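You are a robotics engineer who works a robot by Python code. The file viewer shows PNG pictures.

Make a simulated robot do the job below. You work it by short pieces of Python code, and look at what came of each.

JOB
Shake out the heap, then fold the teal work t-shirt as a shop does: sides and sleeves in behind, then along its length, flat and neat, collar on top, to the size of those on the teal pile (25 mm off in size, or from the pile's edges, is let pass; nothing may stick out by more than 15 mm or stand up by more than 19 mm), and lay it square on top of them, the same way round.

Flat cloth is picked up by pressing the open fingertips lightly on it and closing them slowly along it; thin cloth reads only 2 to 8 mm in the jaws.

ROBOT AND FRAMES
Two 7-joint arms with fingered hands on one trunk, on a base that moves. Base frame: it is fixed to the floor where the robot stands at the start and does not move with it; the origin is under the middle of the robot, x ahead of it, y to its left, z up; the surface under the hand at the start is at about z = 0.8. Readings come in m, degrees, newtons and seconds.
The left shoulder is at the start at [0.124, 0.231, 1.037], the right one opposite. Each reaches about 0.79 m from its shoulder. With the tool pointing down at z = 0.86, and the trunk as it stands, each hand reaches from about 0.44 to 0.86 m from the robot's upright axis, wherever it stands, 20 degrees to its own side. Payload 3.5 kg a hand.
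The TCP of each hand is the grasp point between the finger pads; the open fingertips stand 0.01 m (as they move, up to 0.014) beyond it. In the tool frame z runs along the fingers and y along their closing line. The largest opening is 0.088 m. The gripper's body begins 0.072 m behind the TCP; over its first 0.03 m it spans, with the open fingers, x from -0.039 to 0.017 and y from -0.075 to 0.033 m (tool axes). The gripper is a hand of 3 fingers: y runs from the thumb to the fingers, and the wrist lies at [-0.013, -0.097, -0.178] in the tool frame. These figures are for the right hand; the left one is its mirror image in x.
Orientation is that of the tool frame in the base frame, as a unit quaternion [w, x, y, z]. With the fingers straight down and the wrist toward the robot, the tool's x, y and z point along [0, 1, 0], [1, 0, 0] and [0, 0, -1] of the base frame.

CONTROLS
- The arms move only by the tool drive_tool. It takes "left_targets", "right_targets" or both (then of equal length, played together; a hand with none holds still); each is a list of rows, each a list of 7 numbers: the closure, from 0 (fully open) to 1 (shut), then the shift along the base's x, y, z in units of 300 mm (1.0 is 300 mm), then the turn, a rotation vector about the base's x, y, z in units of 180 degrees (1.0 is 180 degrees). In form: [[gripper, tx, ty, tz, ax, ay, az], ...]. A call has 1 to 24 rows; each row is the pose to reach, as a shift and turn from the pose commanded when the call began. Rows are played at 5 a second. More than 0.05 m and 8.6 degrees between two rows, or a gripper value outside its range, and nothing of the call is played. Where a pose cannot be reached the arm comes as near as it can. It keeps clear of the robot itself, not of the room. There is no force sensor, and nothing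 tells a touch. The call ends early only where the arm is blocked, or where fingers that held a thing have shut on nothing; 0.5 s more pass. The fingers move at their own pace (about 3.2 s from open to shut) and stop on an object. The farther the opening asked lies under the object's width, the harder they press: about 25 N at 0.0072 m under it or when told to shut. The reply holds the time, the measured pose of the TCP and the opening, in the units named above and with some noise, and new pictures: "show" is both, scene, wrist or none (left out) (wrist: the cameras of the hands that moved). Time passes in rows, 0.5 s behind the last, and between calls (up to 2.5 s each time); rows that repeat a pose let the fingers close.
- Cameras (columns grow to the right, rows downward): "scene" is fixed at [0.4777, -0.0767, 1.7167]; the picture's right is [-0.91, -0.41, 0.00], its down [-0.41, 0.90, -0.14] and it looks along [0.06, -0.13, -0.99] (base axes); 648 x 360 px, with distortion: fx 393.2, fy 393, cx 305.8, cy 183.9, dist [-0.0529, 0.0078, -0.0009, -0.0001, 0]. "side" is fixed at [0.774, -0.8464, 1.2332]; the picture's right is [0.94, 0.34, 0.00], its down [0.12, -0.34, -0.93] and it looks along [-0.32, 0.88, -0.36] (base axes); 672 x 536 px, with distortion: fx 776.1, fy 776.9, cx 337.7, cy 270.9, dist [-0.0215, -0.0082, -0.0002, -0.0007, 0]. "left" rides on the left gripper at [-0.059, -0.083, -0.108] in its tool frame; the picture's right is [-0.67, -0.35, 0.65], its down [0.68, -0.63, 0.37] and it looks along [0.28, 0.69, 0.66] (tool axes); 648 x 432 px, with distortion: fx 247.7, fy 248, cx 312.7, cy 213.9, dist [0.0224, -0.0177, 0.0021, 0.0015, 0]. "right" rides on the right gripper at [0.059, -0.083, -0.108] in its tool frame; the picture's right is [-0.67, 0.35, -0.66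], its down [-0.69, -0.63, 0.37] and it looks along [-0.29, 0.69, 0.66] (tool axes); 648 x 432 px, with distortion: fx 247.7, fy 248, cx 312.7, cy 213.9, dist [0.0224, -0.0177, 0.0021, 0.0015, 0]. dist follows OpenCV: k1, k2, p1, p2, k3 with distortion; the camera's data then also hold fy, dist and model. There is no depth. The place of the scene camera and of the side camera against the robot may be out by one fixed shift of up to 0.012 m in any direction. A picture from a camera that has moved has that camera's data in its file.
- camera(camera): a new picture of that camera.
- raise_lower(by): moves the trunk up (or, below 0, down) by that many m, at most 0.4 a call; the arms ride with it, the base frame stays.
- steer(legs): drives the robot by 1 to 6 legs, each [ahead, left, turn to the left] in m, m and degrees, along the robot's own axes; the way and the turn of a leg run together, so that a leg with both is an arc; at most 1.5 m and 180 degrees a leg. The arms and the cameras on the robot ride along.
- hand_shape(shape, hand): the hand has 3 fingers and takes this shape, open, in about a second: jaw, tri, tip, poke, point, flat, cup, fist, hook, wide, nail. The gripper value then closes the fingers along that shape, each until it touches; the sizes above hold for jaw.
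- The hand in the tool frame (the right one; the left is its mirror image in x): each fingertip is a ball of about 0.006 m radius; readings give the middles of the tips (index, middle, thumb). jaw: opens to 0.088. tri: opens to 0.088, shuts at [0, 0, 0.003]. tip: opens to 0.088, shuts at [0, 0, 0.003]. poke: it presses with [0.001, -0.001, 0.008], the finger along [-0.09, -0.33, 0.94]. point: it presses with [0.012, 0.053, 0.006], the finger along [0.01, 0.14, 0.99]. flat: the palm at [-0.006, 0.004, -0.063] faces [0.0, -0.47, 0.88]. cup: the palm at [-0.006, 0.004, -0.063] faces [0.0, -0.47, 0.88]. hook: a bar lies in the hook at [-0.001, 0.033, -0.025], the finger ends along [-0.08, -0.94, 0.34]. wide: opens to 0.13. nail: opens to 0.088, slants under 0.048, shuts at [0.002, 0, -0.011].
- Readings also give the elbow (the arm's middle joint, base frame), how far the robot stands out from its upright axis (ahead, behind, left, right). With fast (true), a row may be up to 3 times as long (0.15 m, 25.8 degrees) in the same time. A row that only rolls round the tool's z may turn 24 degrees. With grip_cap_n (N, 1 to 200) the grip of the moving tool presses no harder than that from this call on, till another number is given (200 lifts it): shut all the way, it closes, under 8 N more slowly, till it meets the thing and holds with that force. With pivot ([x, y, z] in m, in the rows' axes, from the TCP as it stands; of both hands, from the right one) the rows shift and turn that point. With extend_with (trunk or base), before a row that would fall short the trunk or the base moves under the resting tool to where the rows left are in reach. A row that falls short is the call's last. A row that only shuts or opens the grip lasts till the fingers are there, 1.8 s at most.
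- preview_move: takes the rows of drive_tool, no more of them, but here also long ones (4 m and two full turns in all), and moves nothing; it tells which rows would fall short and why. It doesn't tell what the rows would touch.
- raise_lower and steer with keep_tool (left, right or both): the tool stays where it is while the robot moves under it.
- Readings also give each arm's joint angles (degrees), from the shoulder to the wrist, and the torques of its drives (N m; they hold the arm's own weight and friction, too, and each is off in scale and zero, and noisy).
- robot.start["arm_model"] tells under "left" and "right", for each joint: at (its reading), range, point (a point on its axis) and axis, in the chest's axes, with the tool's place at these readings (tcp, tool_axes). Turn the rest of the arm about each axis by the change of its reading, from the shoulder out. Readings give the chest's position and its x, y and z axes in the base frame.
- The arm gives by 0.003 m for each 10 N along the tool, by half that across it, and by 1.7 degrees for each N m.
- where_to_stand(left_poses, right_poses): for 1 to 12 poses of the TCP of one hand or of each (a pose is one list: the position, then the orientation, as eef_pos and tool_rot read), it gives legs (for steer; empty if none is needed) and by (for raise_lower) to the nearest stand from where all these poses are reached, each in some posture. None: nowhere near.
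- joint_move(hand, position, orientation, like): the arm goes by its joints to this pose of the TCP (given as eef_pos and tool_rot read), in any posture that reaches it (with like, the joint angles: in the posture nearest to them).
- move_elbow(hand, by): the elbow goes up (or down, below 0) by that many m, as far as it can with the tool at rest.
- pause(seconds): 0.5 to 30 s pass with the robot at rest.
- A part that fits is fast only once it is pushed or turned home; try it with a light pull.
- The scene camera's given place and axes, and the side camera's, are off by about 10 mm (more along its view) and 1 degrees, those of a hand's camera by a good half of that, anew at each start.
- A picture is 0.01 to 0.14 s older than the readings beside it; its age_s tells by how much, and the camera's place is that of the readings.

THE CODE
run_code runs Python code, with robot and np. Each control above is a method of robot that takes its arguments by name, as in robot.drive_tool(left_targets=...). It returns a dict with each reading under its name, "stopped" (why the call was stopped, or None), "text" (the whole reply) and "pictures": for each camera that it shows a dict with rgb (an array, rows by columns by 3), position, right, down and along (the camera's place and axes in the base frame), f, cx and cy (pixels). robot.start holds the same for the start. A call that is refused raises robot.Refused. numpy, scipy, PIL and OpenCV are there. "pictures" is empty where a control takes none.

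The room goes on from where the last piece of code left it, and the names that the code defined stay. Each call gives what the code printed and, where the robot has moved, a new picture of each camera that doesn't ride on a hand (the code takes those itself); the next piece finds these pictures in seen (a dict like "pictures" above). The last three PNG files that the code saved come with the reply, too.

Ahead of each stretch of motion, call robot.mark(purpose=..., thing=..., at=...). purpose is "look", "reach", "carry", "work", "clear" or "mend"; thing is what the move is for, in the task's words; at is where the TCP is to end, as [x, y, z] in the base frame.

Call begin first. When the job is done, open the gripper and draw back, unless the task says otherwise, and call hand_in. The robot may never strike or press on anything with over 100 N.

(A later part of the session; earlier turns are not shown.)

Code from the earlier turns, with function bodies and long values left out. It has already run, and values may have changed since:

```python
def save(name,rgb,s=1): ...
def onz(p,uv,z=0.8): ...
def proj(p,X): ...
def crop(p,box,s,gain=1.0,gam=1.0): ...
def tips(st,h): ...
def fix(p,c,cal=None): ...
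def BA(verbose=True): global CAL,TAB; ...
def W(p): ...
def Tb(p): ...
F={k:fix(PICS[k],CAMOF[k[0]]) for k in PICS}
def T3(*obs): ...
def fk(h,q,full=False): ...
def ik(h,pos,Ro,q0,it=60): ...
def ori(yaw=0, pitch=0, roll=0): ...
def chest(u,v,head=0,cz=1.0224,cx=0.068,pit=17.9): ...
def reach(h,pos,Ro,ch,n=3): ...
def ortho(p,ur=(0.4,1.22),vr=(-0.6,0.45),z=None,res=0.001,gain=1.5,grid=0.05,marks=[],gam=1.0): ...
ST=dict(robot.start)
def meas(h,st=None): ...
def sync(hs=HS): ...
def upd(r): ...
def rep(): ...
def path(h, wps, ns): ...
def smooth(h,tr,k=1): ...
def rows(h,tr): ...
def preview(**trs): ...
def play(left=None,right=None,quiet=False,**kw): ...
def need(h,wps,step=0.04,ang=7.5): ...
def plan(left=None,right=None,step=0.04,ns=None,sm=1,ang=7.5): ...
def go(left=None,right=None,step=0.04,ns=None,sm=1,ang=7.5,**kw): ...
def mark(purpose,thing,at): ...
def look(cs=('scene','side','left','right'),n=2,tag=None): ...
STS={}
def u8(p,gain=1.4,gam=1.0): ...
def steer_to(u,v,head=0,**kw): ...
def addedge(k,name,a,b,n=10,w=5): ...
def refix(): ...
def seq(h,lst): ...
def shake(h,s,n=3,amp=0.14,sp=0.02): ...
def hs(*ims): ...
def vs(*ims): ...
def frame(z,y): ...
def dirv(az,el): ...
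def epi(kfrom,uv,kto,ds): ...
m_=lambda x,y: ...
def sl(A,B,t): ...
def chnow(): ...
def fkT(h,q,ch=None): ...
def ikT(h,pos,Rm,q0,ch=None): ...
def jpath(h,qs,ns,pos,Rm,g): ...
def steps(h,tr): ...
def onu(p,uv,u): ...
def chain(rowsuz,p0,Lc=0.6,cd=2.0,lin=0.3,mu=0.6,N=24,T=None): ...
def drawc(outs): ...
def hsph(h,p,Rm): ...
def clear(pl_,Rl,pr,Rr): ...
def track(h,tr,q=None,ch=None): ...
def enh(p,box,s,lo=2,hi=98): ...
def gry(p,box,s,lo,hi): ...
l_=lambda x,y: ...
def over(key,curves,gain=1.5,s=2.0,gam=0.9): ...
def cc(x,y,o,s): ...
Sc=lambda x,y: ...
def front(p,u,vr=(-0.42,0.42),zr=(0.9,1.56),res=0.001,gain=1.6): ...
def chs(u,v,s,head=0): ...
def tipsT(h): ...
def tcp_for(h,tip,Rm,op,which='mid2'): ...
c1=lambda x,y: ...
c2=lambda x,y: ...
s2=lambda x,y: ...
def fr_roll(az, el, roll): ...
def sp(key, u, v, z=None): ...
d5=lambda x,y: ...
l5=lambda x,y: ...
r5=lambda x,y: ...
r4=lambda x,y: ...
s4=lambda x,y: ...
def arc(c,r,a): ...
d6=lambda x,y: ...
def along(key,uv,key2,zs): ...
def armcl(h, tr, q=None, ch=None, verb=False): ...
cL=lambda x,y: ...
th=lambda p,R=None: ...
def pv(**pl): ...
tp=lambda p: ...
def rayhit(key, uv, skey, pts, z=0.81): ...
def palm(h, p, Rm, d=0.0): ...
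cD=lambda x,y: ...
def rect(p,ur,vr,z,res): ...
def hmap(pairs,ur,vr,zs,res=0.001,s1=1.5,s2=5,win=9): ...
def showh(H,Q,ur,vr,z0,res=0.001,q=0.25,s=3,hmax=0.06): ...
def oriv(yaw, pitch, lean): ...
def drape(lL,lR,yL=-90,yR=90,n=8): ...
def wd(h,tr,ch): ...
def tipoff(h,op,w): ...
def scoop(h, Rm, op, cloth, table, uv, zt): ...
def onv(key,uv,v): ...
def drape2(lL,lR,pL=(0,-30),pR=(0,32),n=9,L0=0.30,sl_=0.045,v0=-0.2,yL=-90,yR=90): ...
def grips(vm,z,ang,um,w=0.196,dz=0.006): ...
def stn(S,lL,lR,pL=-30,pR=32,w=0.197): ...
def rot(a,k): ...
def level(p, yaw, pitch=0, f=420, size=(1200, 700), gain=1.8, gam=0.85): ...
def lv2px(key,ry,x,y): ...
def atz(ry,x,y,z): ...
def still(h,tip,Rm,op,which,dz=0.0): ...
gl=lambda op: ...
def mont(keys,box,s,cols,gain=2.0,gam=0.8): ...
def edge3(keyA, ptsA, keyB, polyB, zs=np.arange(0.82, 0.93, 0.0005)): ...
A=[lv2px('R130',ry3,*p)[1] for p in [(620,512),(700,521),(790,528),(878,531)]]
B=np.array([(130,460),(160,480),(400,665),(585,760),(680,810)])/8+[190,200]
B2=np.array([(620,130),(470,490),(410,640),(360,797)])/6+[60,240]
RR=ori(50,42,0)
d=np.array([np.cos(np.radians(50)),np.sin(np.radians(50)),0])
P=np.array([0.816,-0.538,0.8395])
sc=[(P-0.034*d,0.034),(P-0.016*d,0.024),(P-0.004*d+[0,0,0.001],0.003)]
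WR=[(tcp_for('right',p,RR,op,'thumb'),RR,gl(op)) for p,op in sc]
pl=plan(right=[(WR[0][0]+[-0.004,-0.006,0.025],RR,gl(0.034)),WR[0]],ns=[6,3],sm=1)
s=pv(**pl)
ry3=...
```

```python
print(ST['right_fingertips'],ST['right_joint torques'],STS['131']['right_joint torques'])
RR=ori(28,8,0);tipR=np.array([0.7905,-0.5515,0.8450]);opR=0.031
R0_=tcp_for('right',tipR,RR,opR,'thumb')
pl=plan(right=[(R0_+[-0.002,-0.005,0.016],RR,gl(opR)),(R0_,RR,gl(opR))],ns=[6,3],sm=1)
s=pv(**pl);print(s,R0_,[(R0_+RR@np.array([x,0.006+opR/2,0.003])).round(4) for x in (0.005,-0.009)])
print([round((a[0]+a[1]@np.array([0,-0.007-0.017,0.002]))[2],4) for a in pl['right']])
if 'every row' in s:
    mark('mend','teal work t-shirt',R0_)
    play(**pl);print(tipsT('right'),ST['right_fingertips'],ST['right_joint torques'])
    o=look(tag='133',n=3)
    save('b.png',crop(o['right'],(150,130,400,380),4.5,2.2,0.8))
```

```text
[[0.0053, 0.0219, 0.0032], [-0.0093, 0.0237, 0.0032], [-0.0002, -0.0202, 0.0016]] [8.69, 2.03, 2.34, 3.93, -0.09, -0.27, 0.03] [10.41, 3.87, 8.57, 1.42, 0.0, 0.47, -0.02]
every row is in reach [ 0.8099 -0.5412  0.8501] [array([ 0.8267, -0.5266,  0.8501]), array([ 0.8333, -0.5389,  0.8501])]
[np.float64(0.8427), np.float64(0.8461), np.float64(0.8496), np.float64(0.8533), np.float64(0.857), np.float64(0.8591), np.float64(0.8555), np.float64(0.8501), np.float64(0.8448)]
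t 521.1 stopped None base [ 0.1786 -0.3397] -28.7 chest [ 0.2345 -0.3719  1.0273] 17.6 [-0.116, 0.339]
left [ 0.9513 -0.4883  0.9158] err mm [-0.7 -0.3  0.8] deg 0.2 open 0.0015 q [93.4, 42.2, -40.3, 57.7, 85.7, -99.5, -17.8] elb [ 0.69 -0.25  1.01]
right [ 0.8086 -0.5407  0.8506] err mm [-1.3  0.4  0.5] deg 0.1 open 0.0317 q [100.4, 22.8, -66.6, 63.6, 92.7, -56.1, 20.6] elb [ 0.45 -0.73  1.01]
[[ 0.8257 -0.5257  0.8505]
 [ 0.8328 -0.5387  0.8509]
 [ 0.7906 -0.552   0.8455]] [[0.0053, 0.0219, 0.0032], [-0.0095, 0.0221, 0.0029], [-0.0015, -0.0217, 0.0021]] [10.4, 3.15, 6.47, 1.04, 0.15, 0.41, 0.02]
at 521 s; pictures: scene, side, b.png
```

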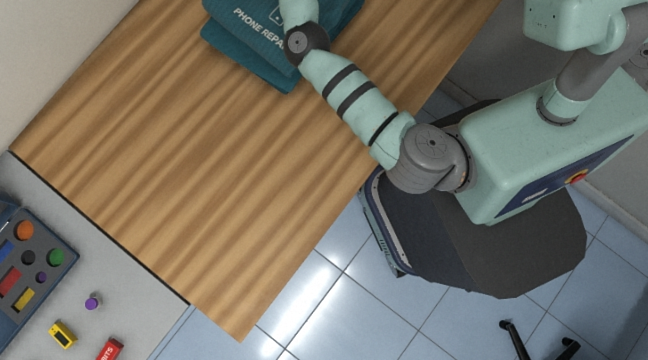

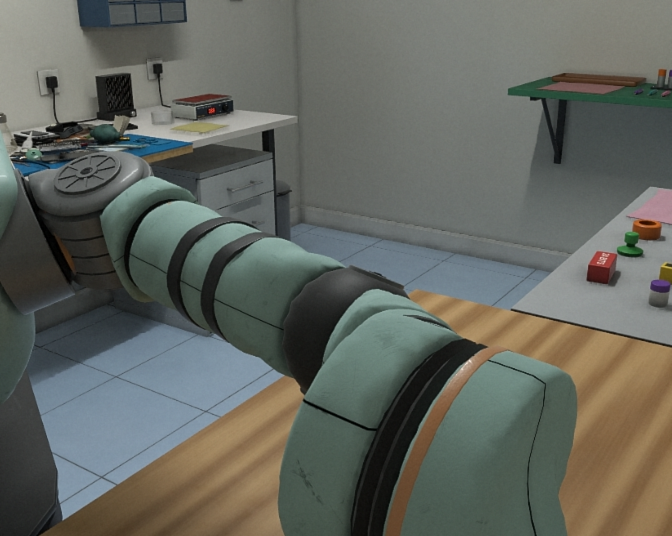

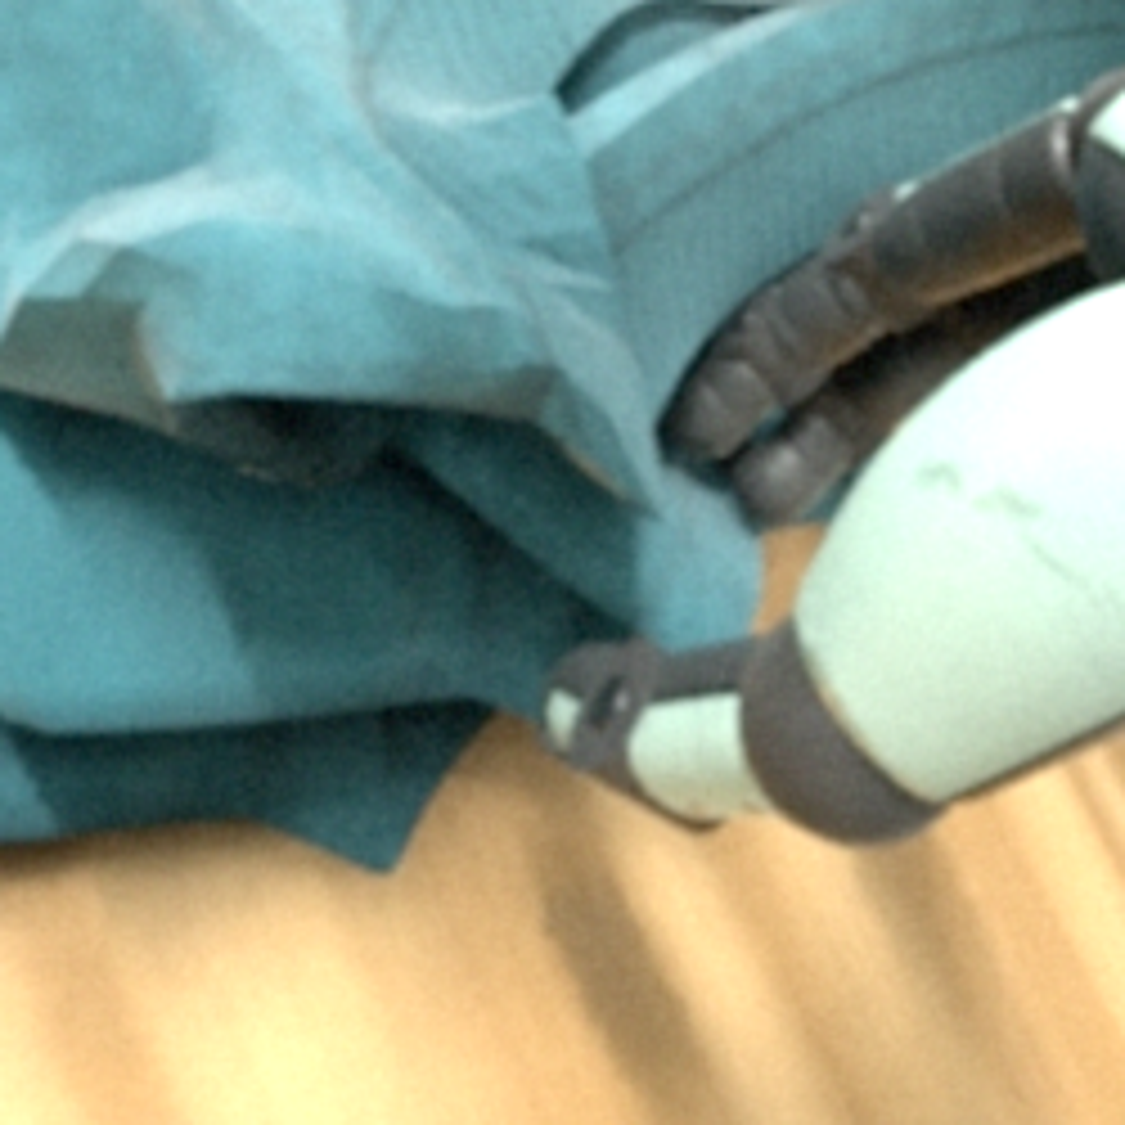

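```python
n=7;tr=[]
for t in np.arange(1,n+1)/n:
    op=opR+(0.003-opR)*t;p=tcp_for('right',tipR,RR,op,'thumb')
    zf=(p+RR@np.array([0,0.006+op/2,0.003]))[2];p[2]+=0.8488-zf
    tr.append((p,RR,gl(op) if t<1 else 1.0))
tr+=[tr[-1]]*2
mark('mend','teal work t-shirt',tr[-1][0])
play(right=tr);print(tipsT('right'))
o=look(tag='134',n=3)
save('b.png',crop(o['right'],(150,130,400,380),4.5,2.2,0.8))
save('a.png',hs(ortho(F['S131'],(0.68,1.03),(-0.52,-0.15),z=0.83,res=0.0006,gain=2),ortho(F['S134'],(0.68,1.03),(-0.52,-0.15),z=0.83,res=0.0006,gain=2)))
```

```text
t 523.5 stopped None base [ 0.1786 -0.3397] -28.7 chest [ 0.2349 -0.3718  1.0272] 17.6 [-0.116, 0.339]
left [ 0.9516 -0.4882  0.9153] err mm [-0.4 -0.2  0.3] deg 0.2 open 0.0015 q [93.4, 42.2, -40.3, 57.6, 85.7, -99.5, -17.8] elb [ 0.69 -0.25  1.01]
right [ 0.7966 -0.5469  0.851 ] err mm [-1.   0.8  0.3] deg 0.1 open 0.004 q [99.5, 25.9, -66.8, 68.9, 91.5, -56.3, 23.3] elb [ 0.44 -0.75  1.01]
[[ 0.8    -0.5372  0.8494]
 [ 0.8042 -0.5531  0.8501]
 [ 0.7958 -0.5462  0.8523]]
at 523 s; pictures: scene, side, b.png, a.png
```

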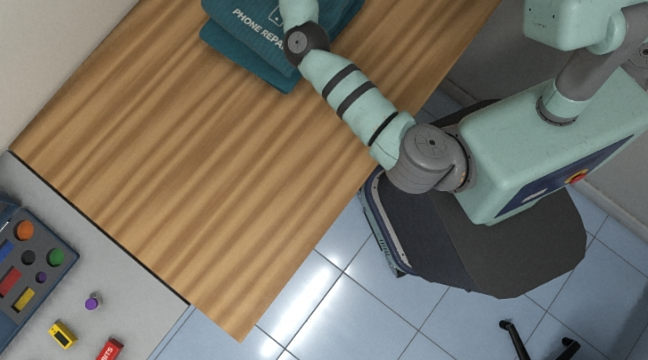

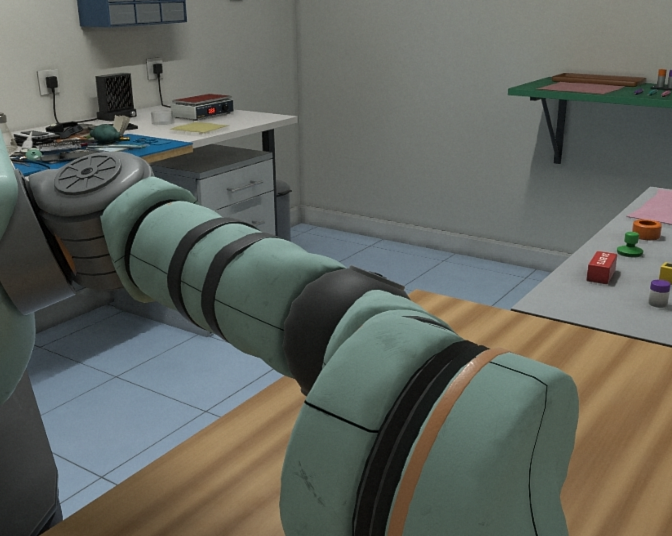

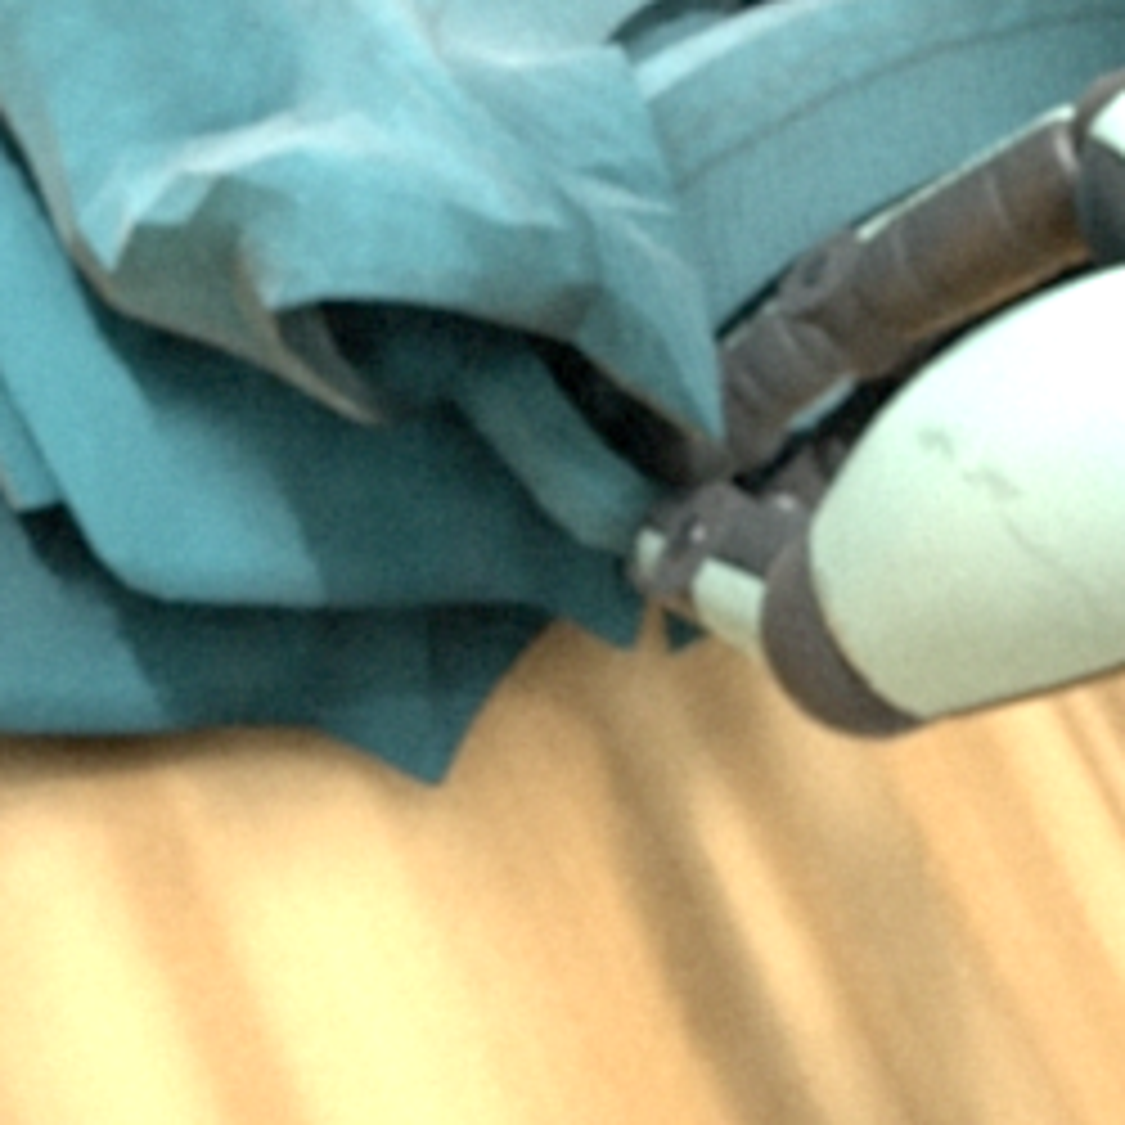

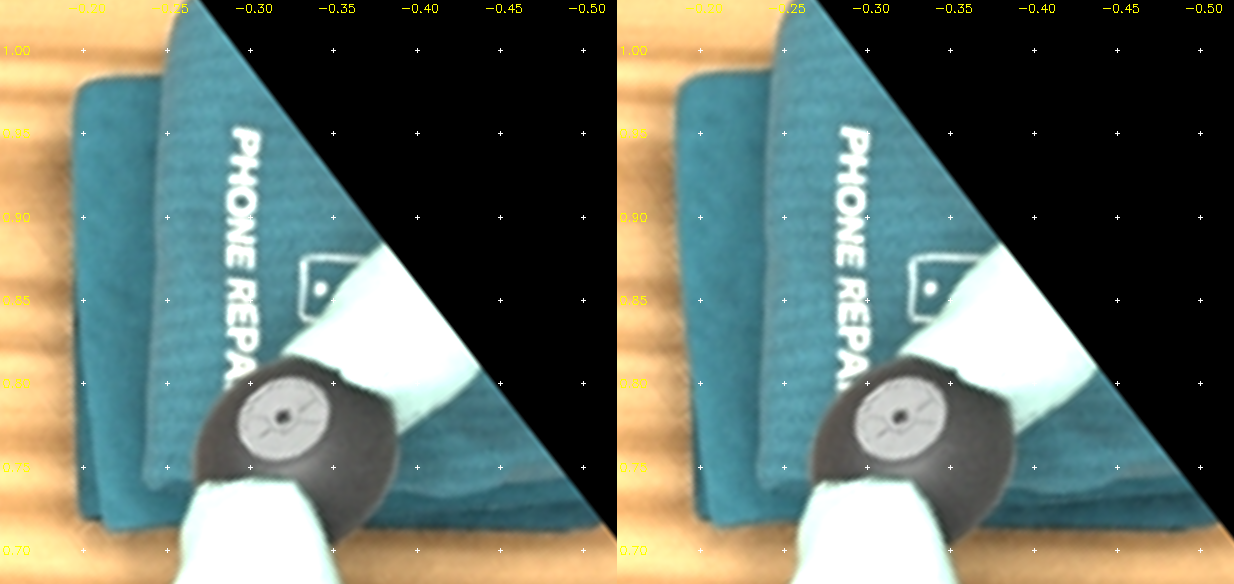

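```python
Rw=[(np.array([0.794,-0.549,0.861]),ori(26,8,0),1.0),(np.array([0.746,-0.553,0.860]),ori(8,8,0),1.0)]
pl=plan(right=Rw,ns=[2,7],sm=1)
s=pv(**pl);print(s);armcl('right',pl['right'][2::3],verb=True)
if 'every row' in s:
    mark('mend','teal work t-shirt',Rw[-1][0])
    play(**pl)
    o=look(tag='135',n=3)
    save('b.png',crop(o['right'],(0,0,500,432),2.4,2.2,0.8))
    save('a.png',hs(ortho(F['R135'],(0.68,1.02),(-0.62,-0.38),z=0.848,res=0.0005,gain=2.2,gam=0.8),ortho(F['S135'],(0.68,1.03),(-0.52,-0.15),z=0.845,res=0.0005,gain=2)))
```

```text
every row is in reach
[ 0.787 -0.55   0.861] elb [ 0.44 -0.76  1.01] wr [ 0.68 -0.61  1.02] 0.216 0.0 [101.  28. -69.  73.  88. -57.  34.]
[ 0.767 -0.551  0.86 ] elb [ 0.43 -0.77  1.02] wr [ 0.65 -0.6   1.02] 0.225 0.0005 [101.  32. -72.  83.  79. -61.  53.]
[ 0.746 -0.553  0.86 ] elb [ 0.42 -0.78  1.03] wr [ 0.63 -0.58  1.02] 0.225 0.0002 [102.  34. -74.  91.  73. -67.  71.]
t 525.8 stopped None base [ 0.1786 -0.3397] -28.7 chest [ 0.2344 -0.3717  1.0283] 17.5 [-0.116, 0.339]
left [ 0.9517 -0.4883  0.9152] err mm [-0.3 -0.3  0.2] deg 0.2 open 0.0015 q [93.3, 42.1, -40.4, 57.4, 85.6, -99.2, -18.0] elb [ 0.69 -0.25  1.01]
right [ 0.7446 -0.5525  0.8606] err mm [-1.4  0.5  0.6] deg 0.3 open 0.0022 q [102.4, 34.4, -73.6, 92.1, 73.6, -68.2, 71.7] elb [ 0.42 -0.78  1.03]
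at 527 s; pictures: scene, side, b.png, a.png
```

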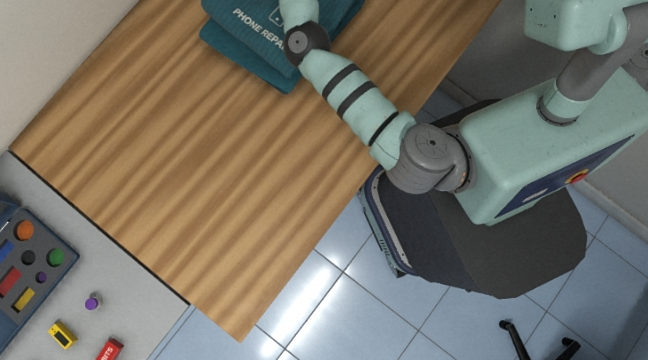

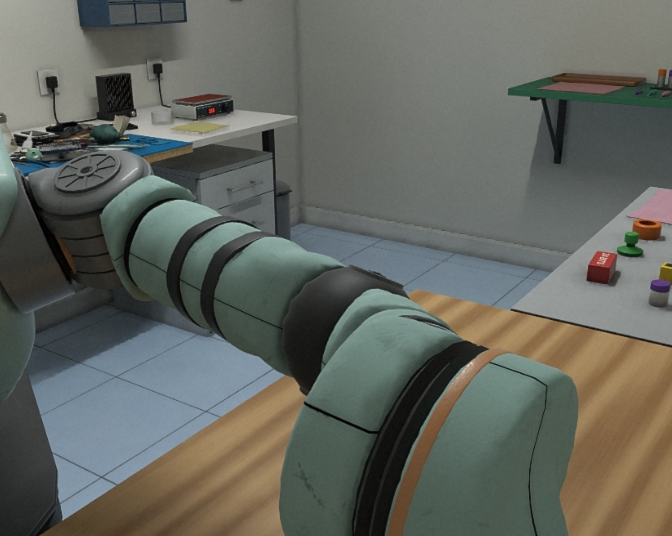

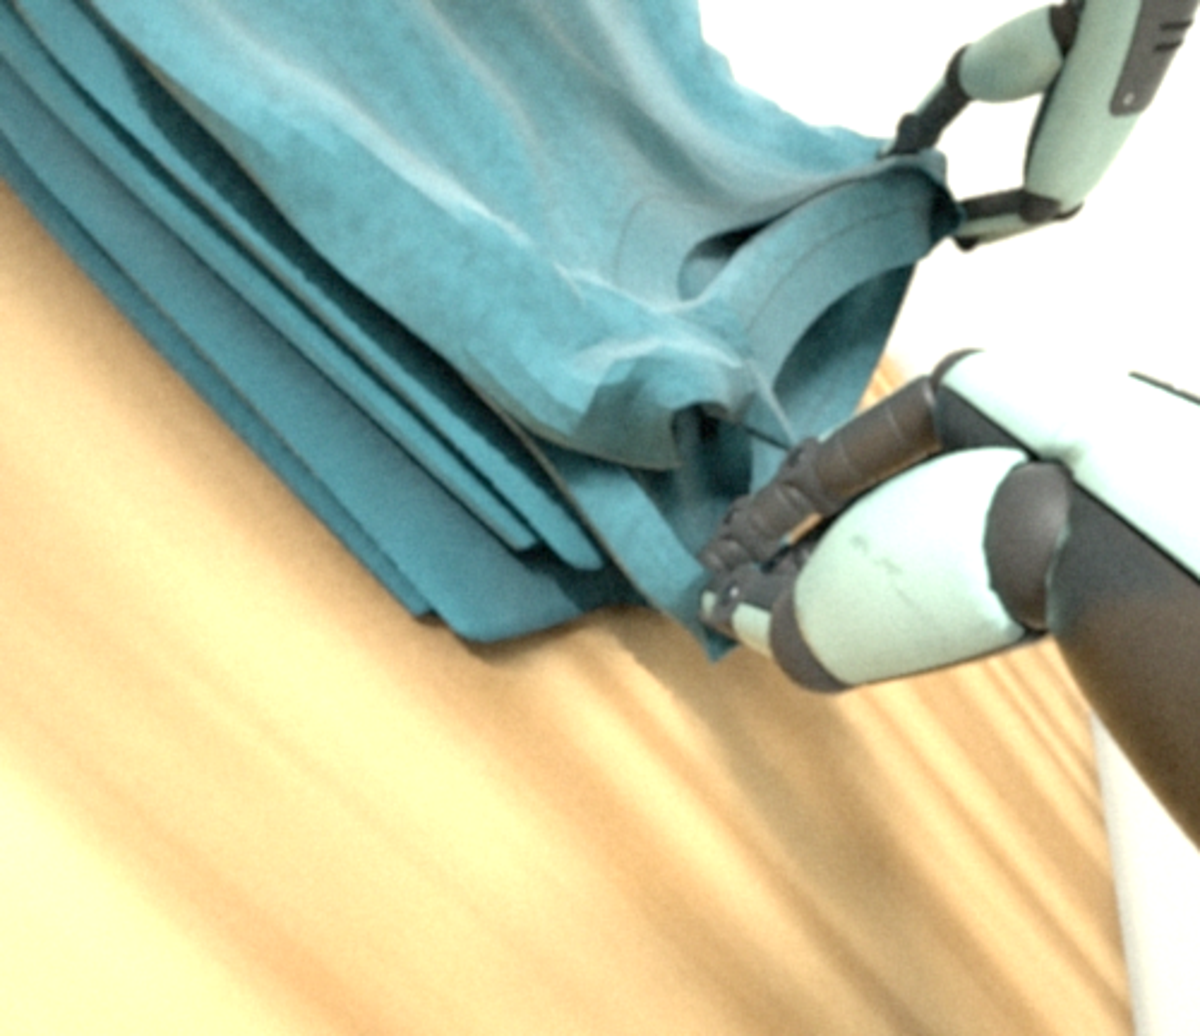

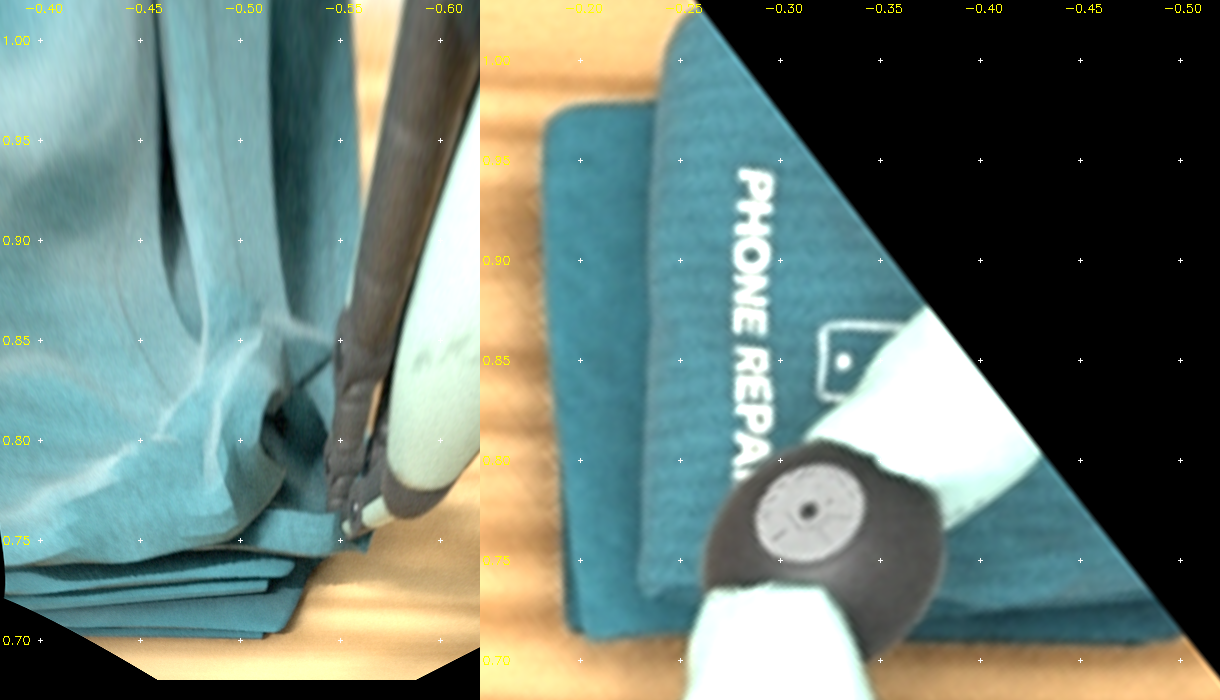

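```python
La=(np.array([0.960,-0.503,0.864]),oriv(-87.5,-28,33),1.0);Ra=(np.array([0.746,-0.553,0.854]),ori(8,8,0),1.0)
mark('mend','teal work t-shirt',La[0])
pl=plan(left=[La],right=[Ra],ns=[4],sm=1)
pl['left'].append((La[0],La[1],gl(0.032)));pl['right'].append((Ra[0],Ra[1],gl(0.018)))
s=pv(**pl);print(s)
play(**pl,quiet=True)
Lw=[(np.array([0.960,-0.54,0.868]),oriv(-87.5,-20,34),None),(np.array([0.958,-0.558,0.878]),oriv(-87.5,-14,35),None),(np.array([0.95,-0.53,0.925]),oriv(-87.5,-18,31),gl(0.045))]
Rw=[(np.array([0.745,-0.556,0.885]),ori(12,9,0),None),(np.array([0.748,-0.55,0.905]),sl(ori(12,9,0),oriv(92,18,14),0.35),None),(np.array([0.755,-0.52,0.925]),oriv(92,18,14),gl(0.045))]
pl=plan(left=Lw,right=Rw,ns=[4,4,7],sm=1)
s=pv(**pl);print(s,np.round(wd('left',Lw,chnow()),3));armcl('right',pl['right'][2::4],verb=True)
if 'every row' in s:
    mark('reach','teal work t-shirt',Lw[-1][0])
    play(**pl)
    o=look(tag='136',n=3)
    save('a.png',hs(ortho(F['L136'],(0.68,1.06),(-0.62,-0.35),z=0.86,res=0.0005,gain=2.0),ortho(F['R136'],(0.68,1.06),(-0.62,-0.35),z=0.86,res=0.0005,gain=2.0)))
    save('b.png',crop(o['left'],(200,0,648,432),2.4,2.2,0.8))
    im3,pj3,ry3=level(F['R136'],42,25,f=800,size=(1300,750),gain=2.2,gam=0.75);save('c.png',im3)
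```

```text
every row is in reach
every row is in reach [0.566 0.561 0.56 ]
[ 0.745 -0.555  0.877] elb [ 0.42 -0.79  1.04] wr [ 0.63 -0.59  1.04] 0.239 0.0 [103.  36. -72.  91.  76. -65.  66.]
[ 0.747 -0.552  0.9  ] elb [ 0.41 -0.8   1.03] wr [ 0.64 -0.63  1.05] 0.238 0.0 [101.  38. -68.  88.  90. -53.  29.]
[ 0.751 -0.537  0.914] elb [ 0.42 -0.78  1.01] wr [ 0.67 -0.66  1.06] 0.21 0.0 [ 96.  33. -57.  75. 120. -60. -22.]
[ 0.755 -0.52   0.925] elb [ 0.45 -0.72  1.01] wr [ 0.73 -0.67  1.06] 0.211 0.0 [100.  20. -49.  49. 144. -89. -53.]
t 532.7 stopped None base [ 0.1786 -0.3397] -28.7 chest [ 0.2346 -0.3718  1.0283] 17.5 [-0.116, 0.339]
left [ 0.9494 -0.5302  0.9252] err mm [-0.6 -0.2  0.2] deg 0.2 open 0.0438 q [96.4, 37.0, -38.7, 50.7, 83.1, -94.1, -19.1] elb [ 0.69 -0.28  1.02]
right [ 0.7555 -0.5194  0.9249] err mm [ 0.5  0.6 -0.1] deg 0.2 open 0.0436 q [98.7, 19.4, -45.8, 51.0, 140.9, -90.0, -50.1] elb [ 0.45 -0.72  1.  ]
at 533 s; pictures: scene, side, a.png, b.png, c.png
```

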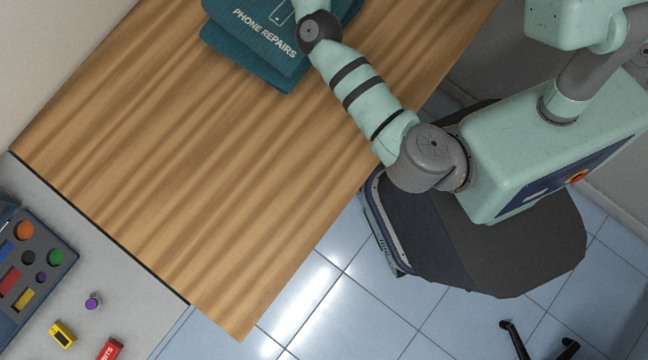

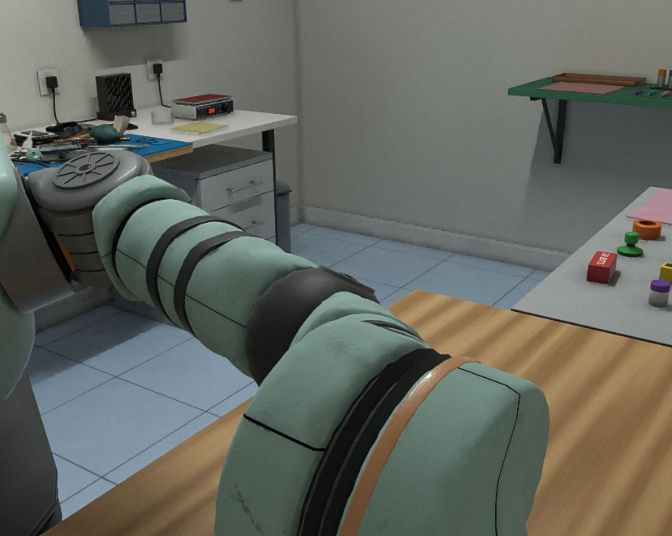

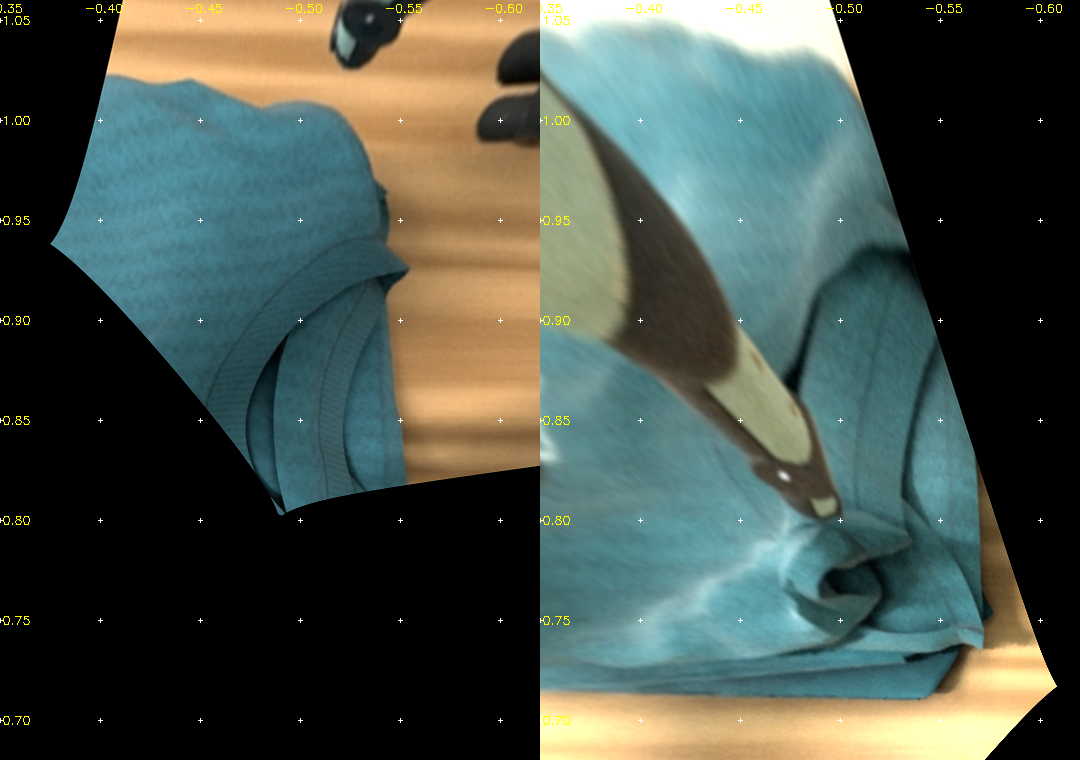

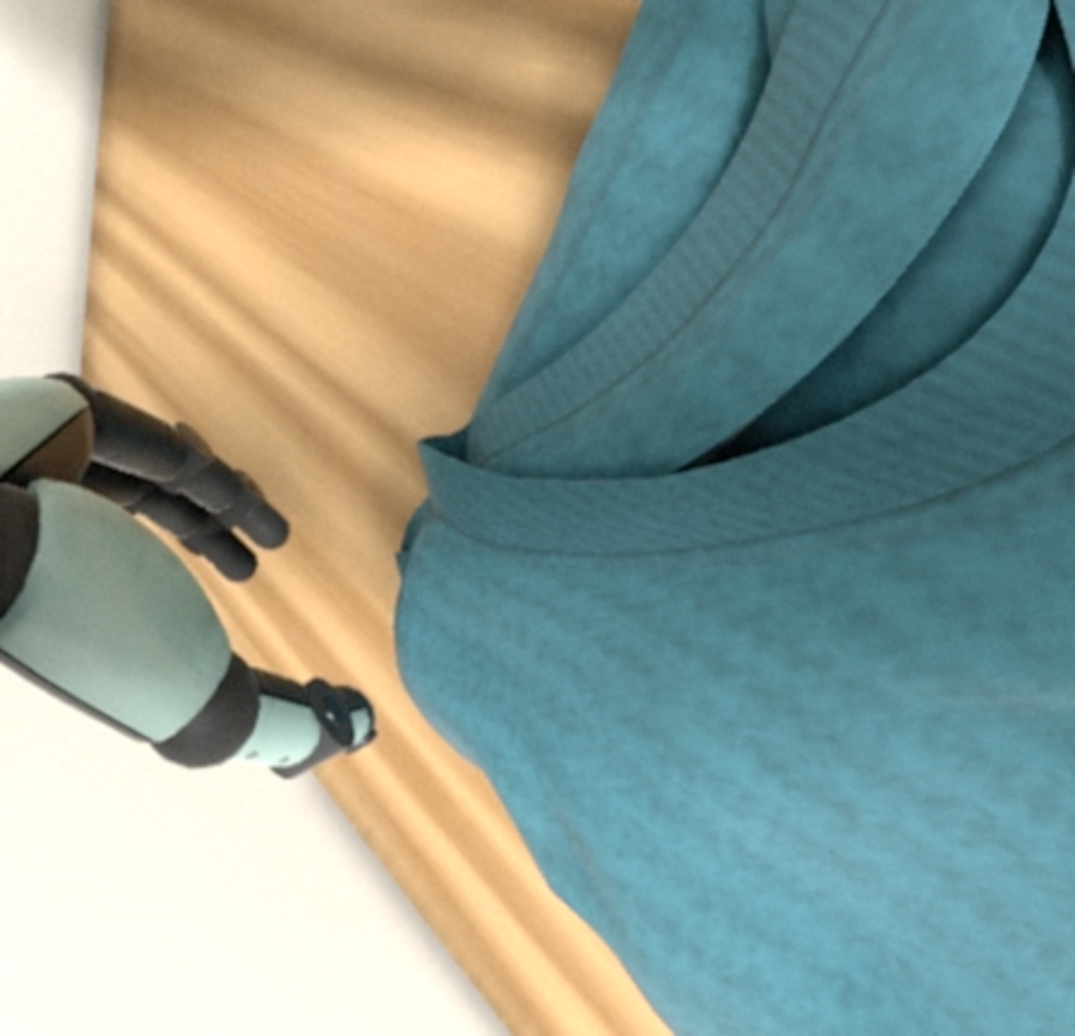

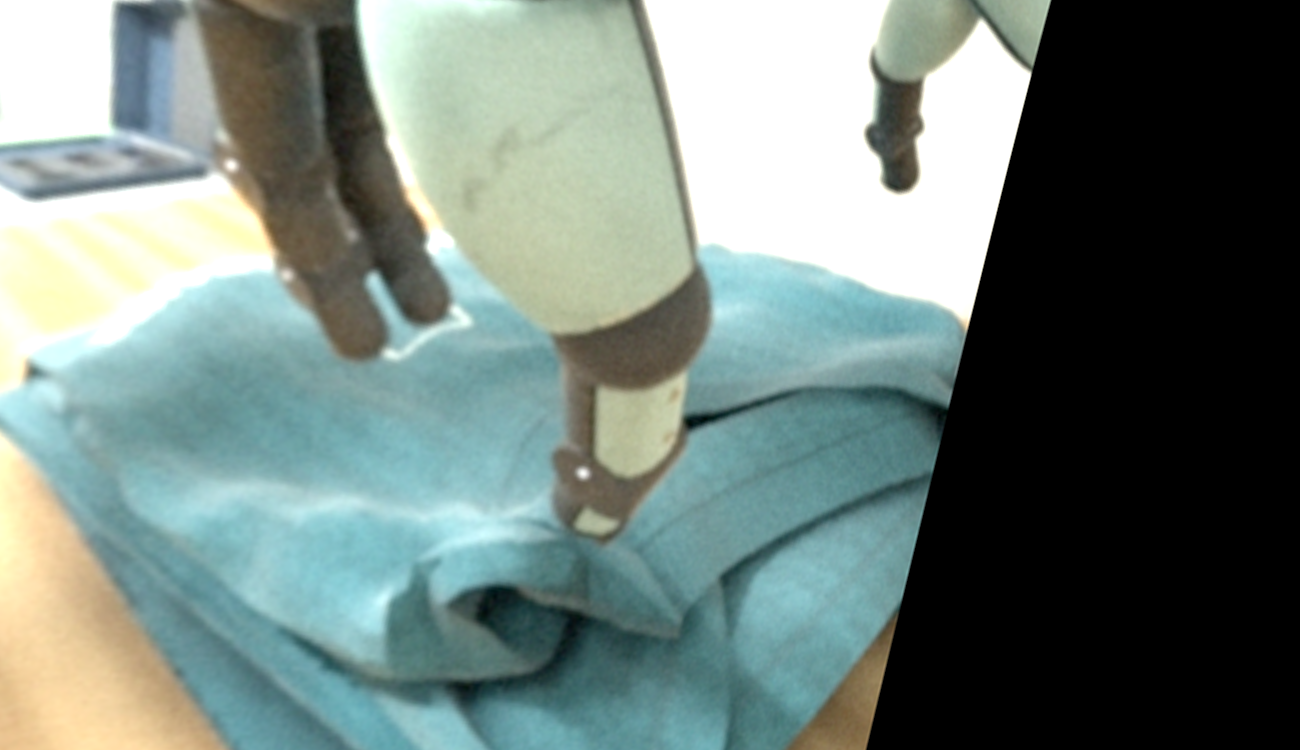

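```python
o=look(tag='137',n=4)
save('a.png',crop(F['R137'],(100,230,400,432),4.4,2.3,0.8))
Lp=lambda *ps:[(200+x/2.4,y/2.4) for x,y in ps]
Rp=lambda *ps:[lv2px('R136',ry3,*p)[1] for p in ps]
print('front rib inner edge');[print(r_) for r_ in edge3('L137',Lp((520,478),(600,480),(680,470),(780,440)),'R137',Rp((690,422),(760,402),(810,388),(860,386),(910,393),(948,408)))]
print('back rib outer edge');[print(r_) for r_ in edge3('L137',Lp((500,400),(600,325),(700,215),(765,90)),'R137',Rp((682,612),(720,576),(780,535),(860,500),(930,472)))]
print('hem edge');[print(r_) for r_ in edge3('L137',Lp((560,215),(600,110),(635,10)),'R137',Rp((780,750),(840,680),(898,612)))]
print(Tb(np.array(F['R137']['position'])),Tb(np.array(F['L137']['position'])))
for nm,p in [('far tip',(420,440)),('shoulder',(398,630)),('hem corner',(398,553))]:
    print(nm,[Tb(onz(F['L137'],np.array(Lp(p)),z)[0]).round(3) for z in (0.85,0.865,0.88)])
```

```text
front rib inner edge
(array([ 0.9107, -0.5185,  0.871 ]), np.float64(0.1))
(array([ 0.9003, -0.5033,  0.87  ]), np.float64(0.1))
(array([ 0.8906, -0.4926,  0.866 ]), np.float64(0.2))
(array([ 0.8769, -0.4829,  0.863 ]), np.float64(0.2))
back rib outer edge
(array([ 0.9046, -0.5416,  0.8505]), np.float64(0.3))
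(array([ 0.8764, -0.5299,  0.8475]), np.float64(0.3))
(array([ 0.8482, -0.524 ,  0.8485]), np.float64(0.2))
(array([ 0.8259, -0.5254,  0.8525]), np.float64(0.3))
hem edge
(array([ 0.8593, -0.5589,  0.836 ]), np.float64(3.3))
(array([ 0.8358, -0.5604,  0.8405]), np.float64(0.4))
(array([ 0.8172, -0.5622,  0.844 ]), np.float64(0.2))
[ 0.6853 -0.6219  0.9861] [ 0.8435 -0.475   1.0133]
far tip [array([ 0.93 , -0.559,  0.85 ]), array([ 0.922, -0.551,  0.865]), array([ 0.914, -0.543,  0.88 ])]
shoulder [array([ 0.998, -0.532,  0.85 ]), array([ 0.983, -0.527,  0.865]), array([ 0.969, -0.521,  0.88 ])]
hem corner [array([ 0.971, -0.547,  0.85 ]), array([ 0.959, -0.54 ,  0.865]), array([ 0.947, -0.533,  0.88 ])]
at 533 s; pictures: a.png
```

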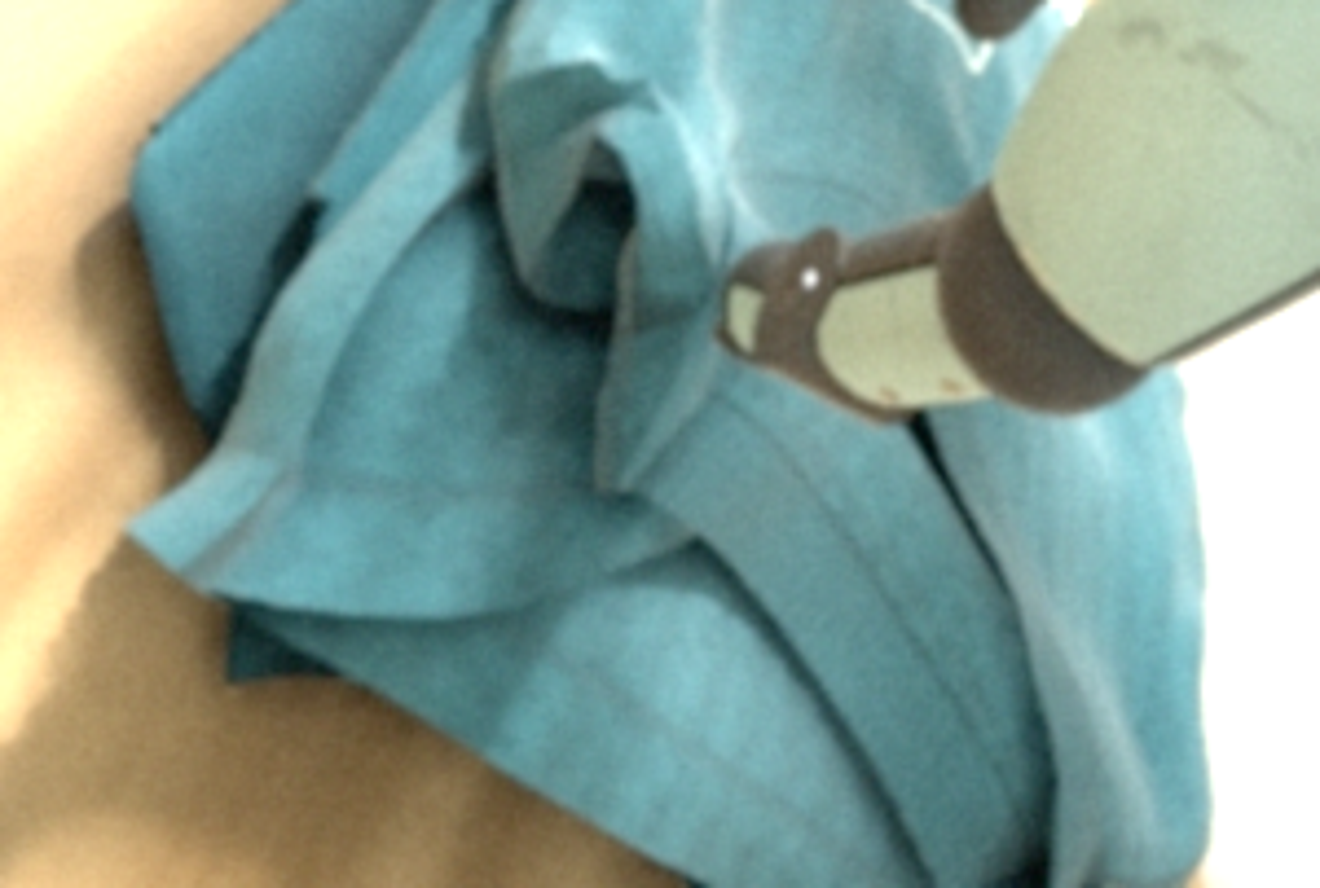

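```python
mark('reach','teal work t-shirt',[0.95,-0.575,0.925])
r=steer_to(0.178,-0.392,-28.7);print(r['stopped']);rep()
RL=oriv(-87.5,-31,25);RR=oriv(80,30,16)
tl=np.array([0.955,-0.560,0.8645]);tr_=np.array([0.753,-0.545,0.866])
Lw=[(tcp_for('left',tl,RL,0.045,'mid2'),RL,gl(0.045))];Rw=[(tcp_for('right',tr_,RR,0.04,'thumb'),RR,gl(0.04))]
pl=plan(left=Lw,right=Rw,ns=[6],sm=1)
s=pv(**pl);print(s,np.round(wd('left',Lw,chnow()),3),np.round(wd('right',Rw,chnow()),3));armcl('right',pl['right'][2::3],verb=True)
if 'every row' in s:
    mark('reach','teal work t-shirt',Lw[-1][0])
    play(**pl);print(tipsT('left'),tipsT('right'))
    o=look(tag='138',n=3)
    save('b.png',crop(o['left'],(200,100,500,360),3.6,2.2,0.8))
    im3,pj3,ry3=level(F['R138'],38,10,f=1200,size=(1400,700),gain=2.2,gam=0.75);save('c.png',im3)
```

```text
None
t 534.2 stopped None base [ 0.172  -0.3937] -28.5 chest [ 0.2351 -0.4232  1.0283] 17.5 [-0.116, 0.338]
left [ 0.9506 -0.582   0.9255] err mm [0. 0. 0.] deg 0.0 open 0.044 q [96.5, 36.9, -38.7, 50.3, 83.0, -94.0, -19.3] elb [ 0.69 -0.33  1.02]
right [ 0.7557 -0.5711  0.9254] err mm [0. 0. 0.] deg 0.0 open 0.0436 q [98.7, 19.4, -45.7, 51.0, 141.0, -90.2, -50.0] elb [ 0.45 -0.78  1.  ]
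every row is in reach [0.573] [0.517]
[ 0.756 -0.547  0.903] elb [ 0.44 -0.79  0.97] wr [ 0.71 -0.7   1.02] 0.168 0.0001 [ 91.  20. -45.  60. 133. -76. -50.]
[ 0.756 -0.523  0.881] elb [ 0.43 -0.79  0.93] wr [ 0.69 -0.68  0.98] 0.134 0.0001 [ 85.  20. -46.  68. 125. -61. -50.]
t 535.9 stopped None base [ 0.1721 -0.3936] -28.5 chest [ 0.2348 -0.4231  1.0283] 17.5 [-0.116, 0.338]
left [ 0.9508 -0.5368  0.8804] err mm [-0.1 -0.1 -0.4] deg 0.2 open 0.044 q [96.5, 34.8, -41.2, 41.9, 85.3, -103.5, -19.9] elb [ 0.68 -0.34  1.02]
right [ 0.7556 -0.5222  0.8808] err mm [-0.8  0.6 -0.4] deg 0.1 open 0.0396 q [84.4, 19.7, -45.1, 69.7, 123.3, -61.2, -48.4] elb [ 0.42 -0.79  0.93]
[[ 0.9482 -0.5582  0.862 ]
 [ 0.9616 -0.5602  0.866 ]
 [ 0.9521 -0.511   0.8932]] [[ 0.756  -0.4975  0.8898]
 [ 0.7693 -0.5024  0.8932]
 [ 0.7526 -0.5432  0.8658]]
at 536 s; pictures: scene, side, b.png, c.png
```

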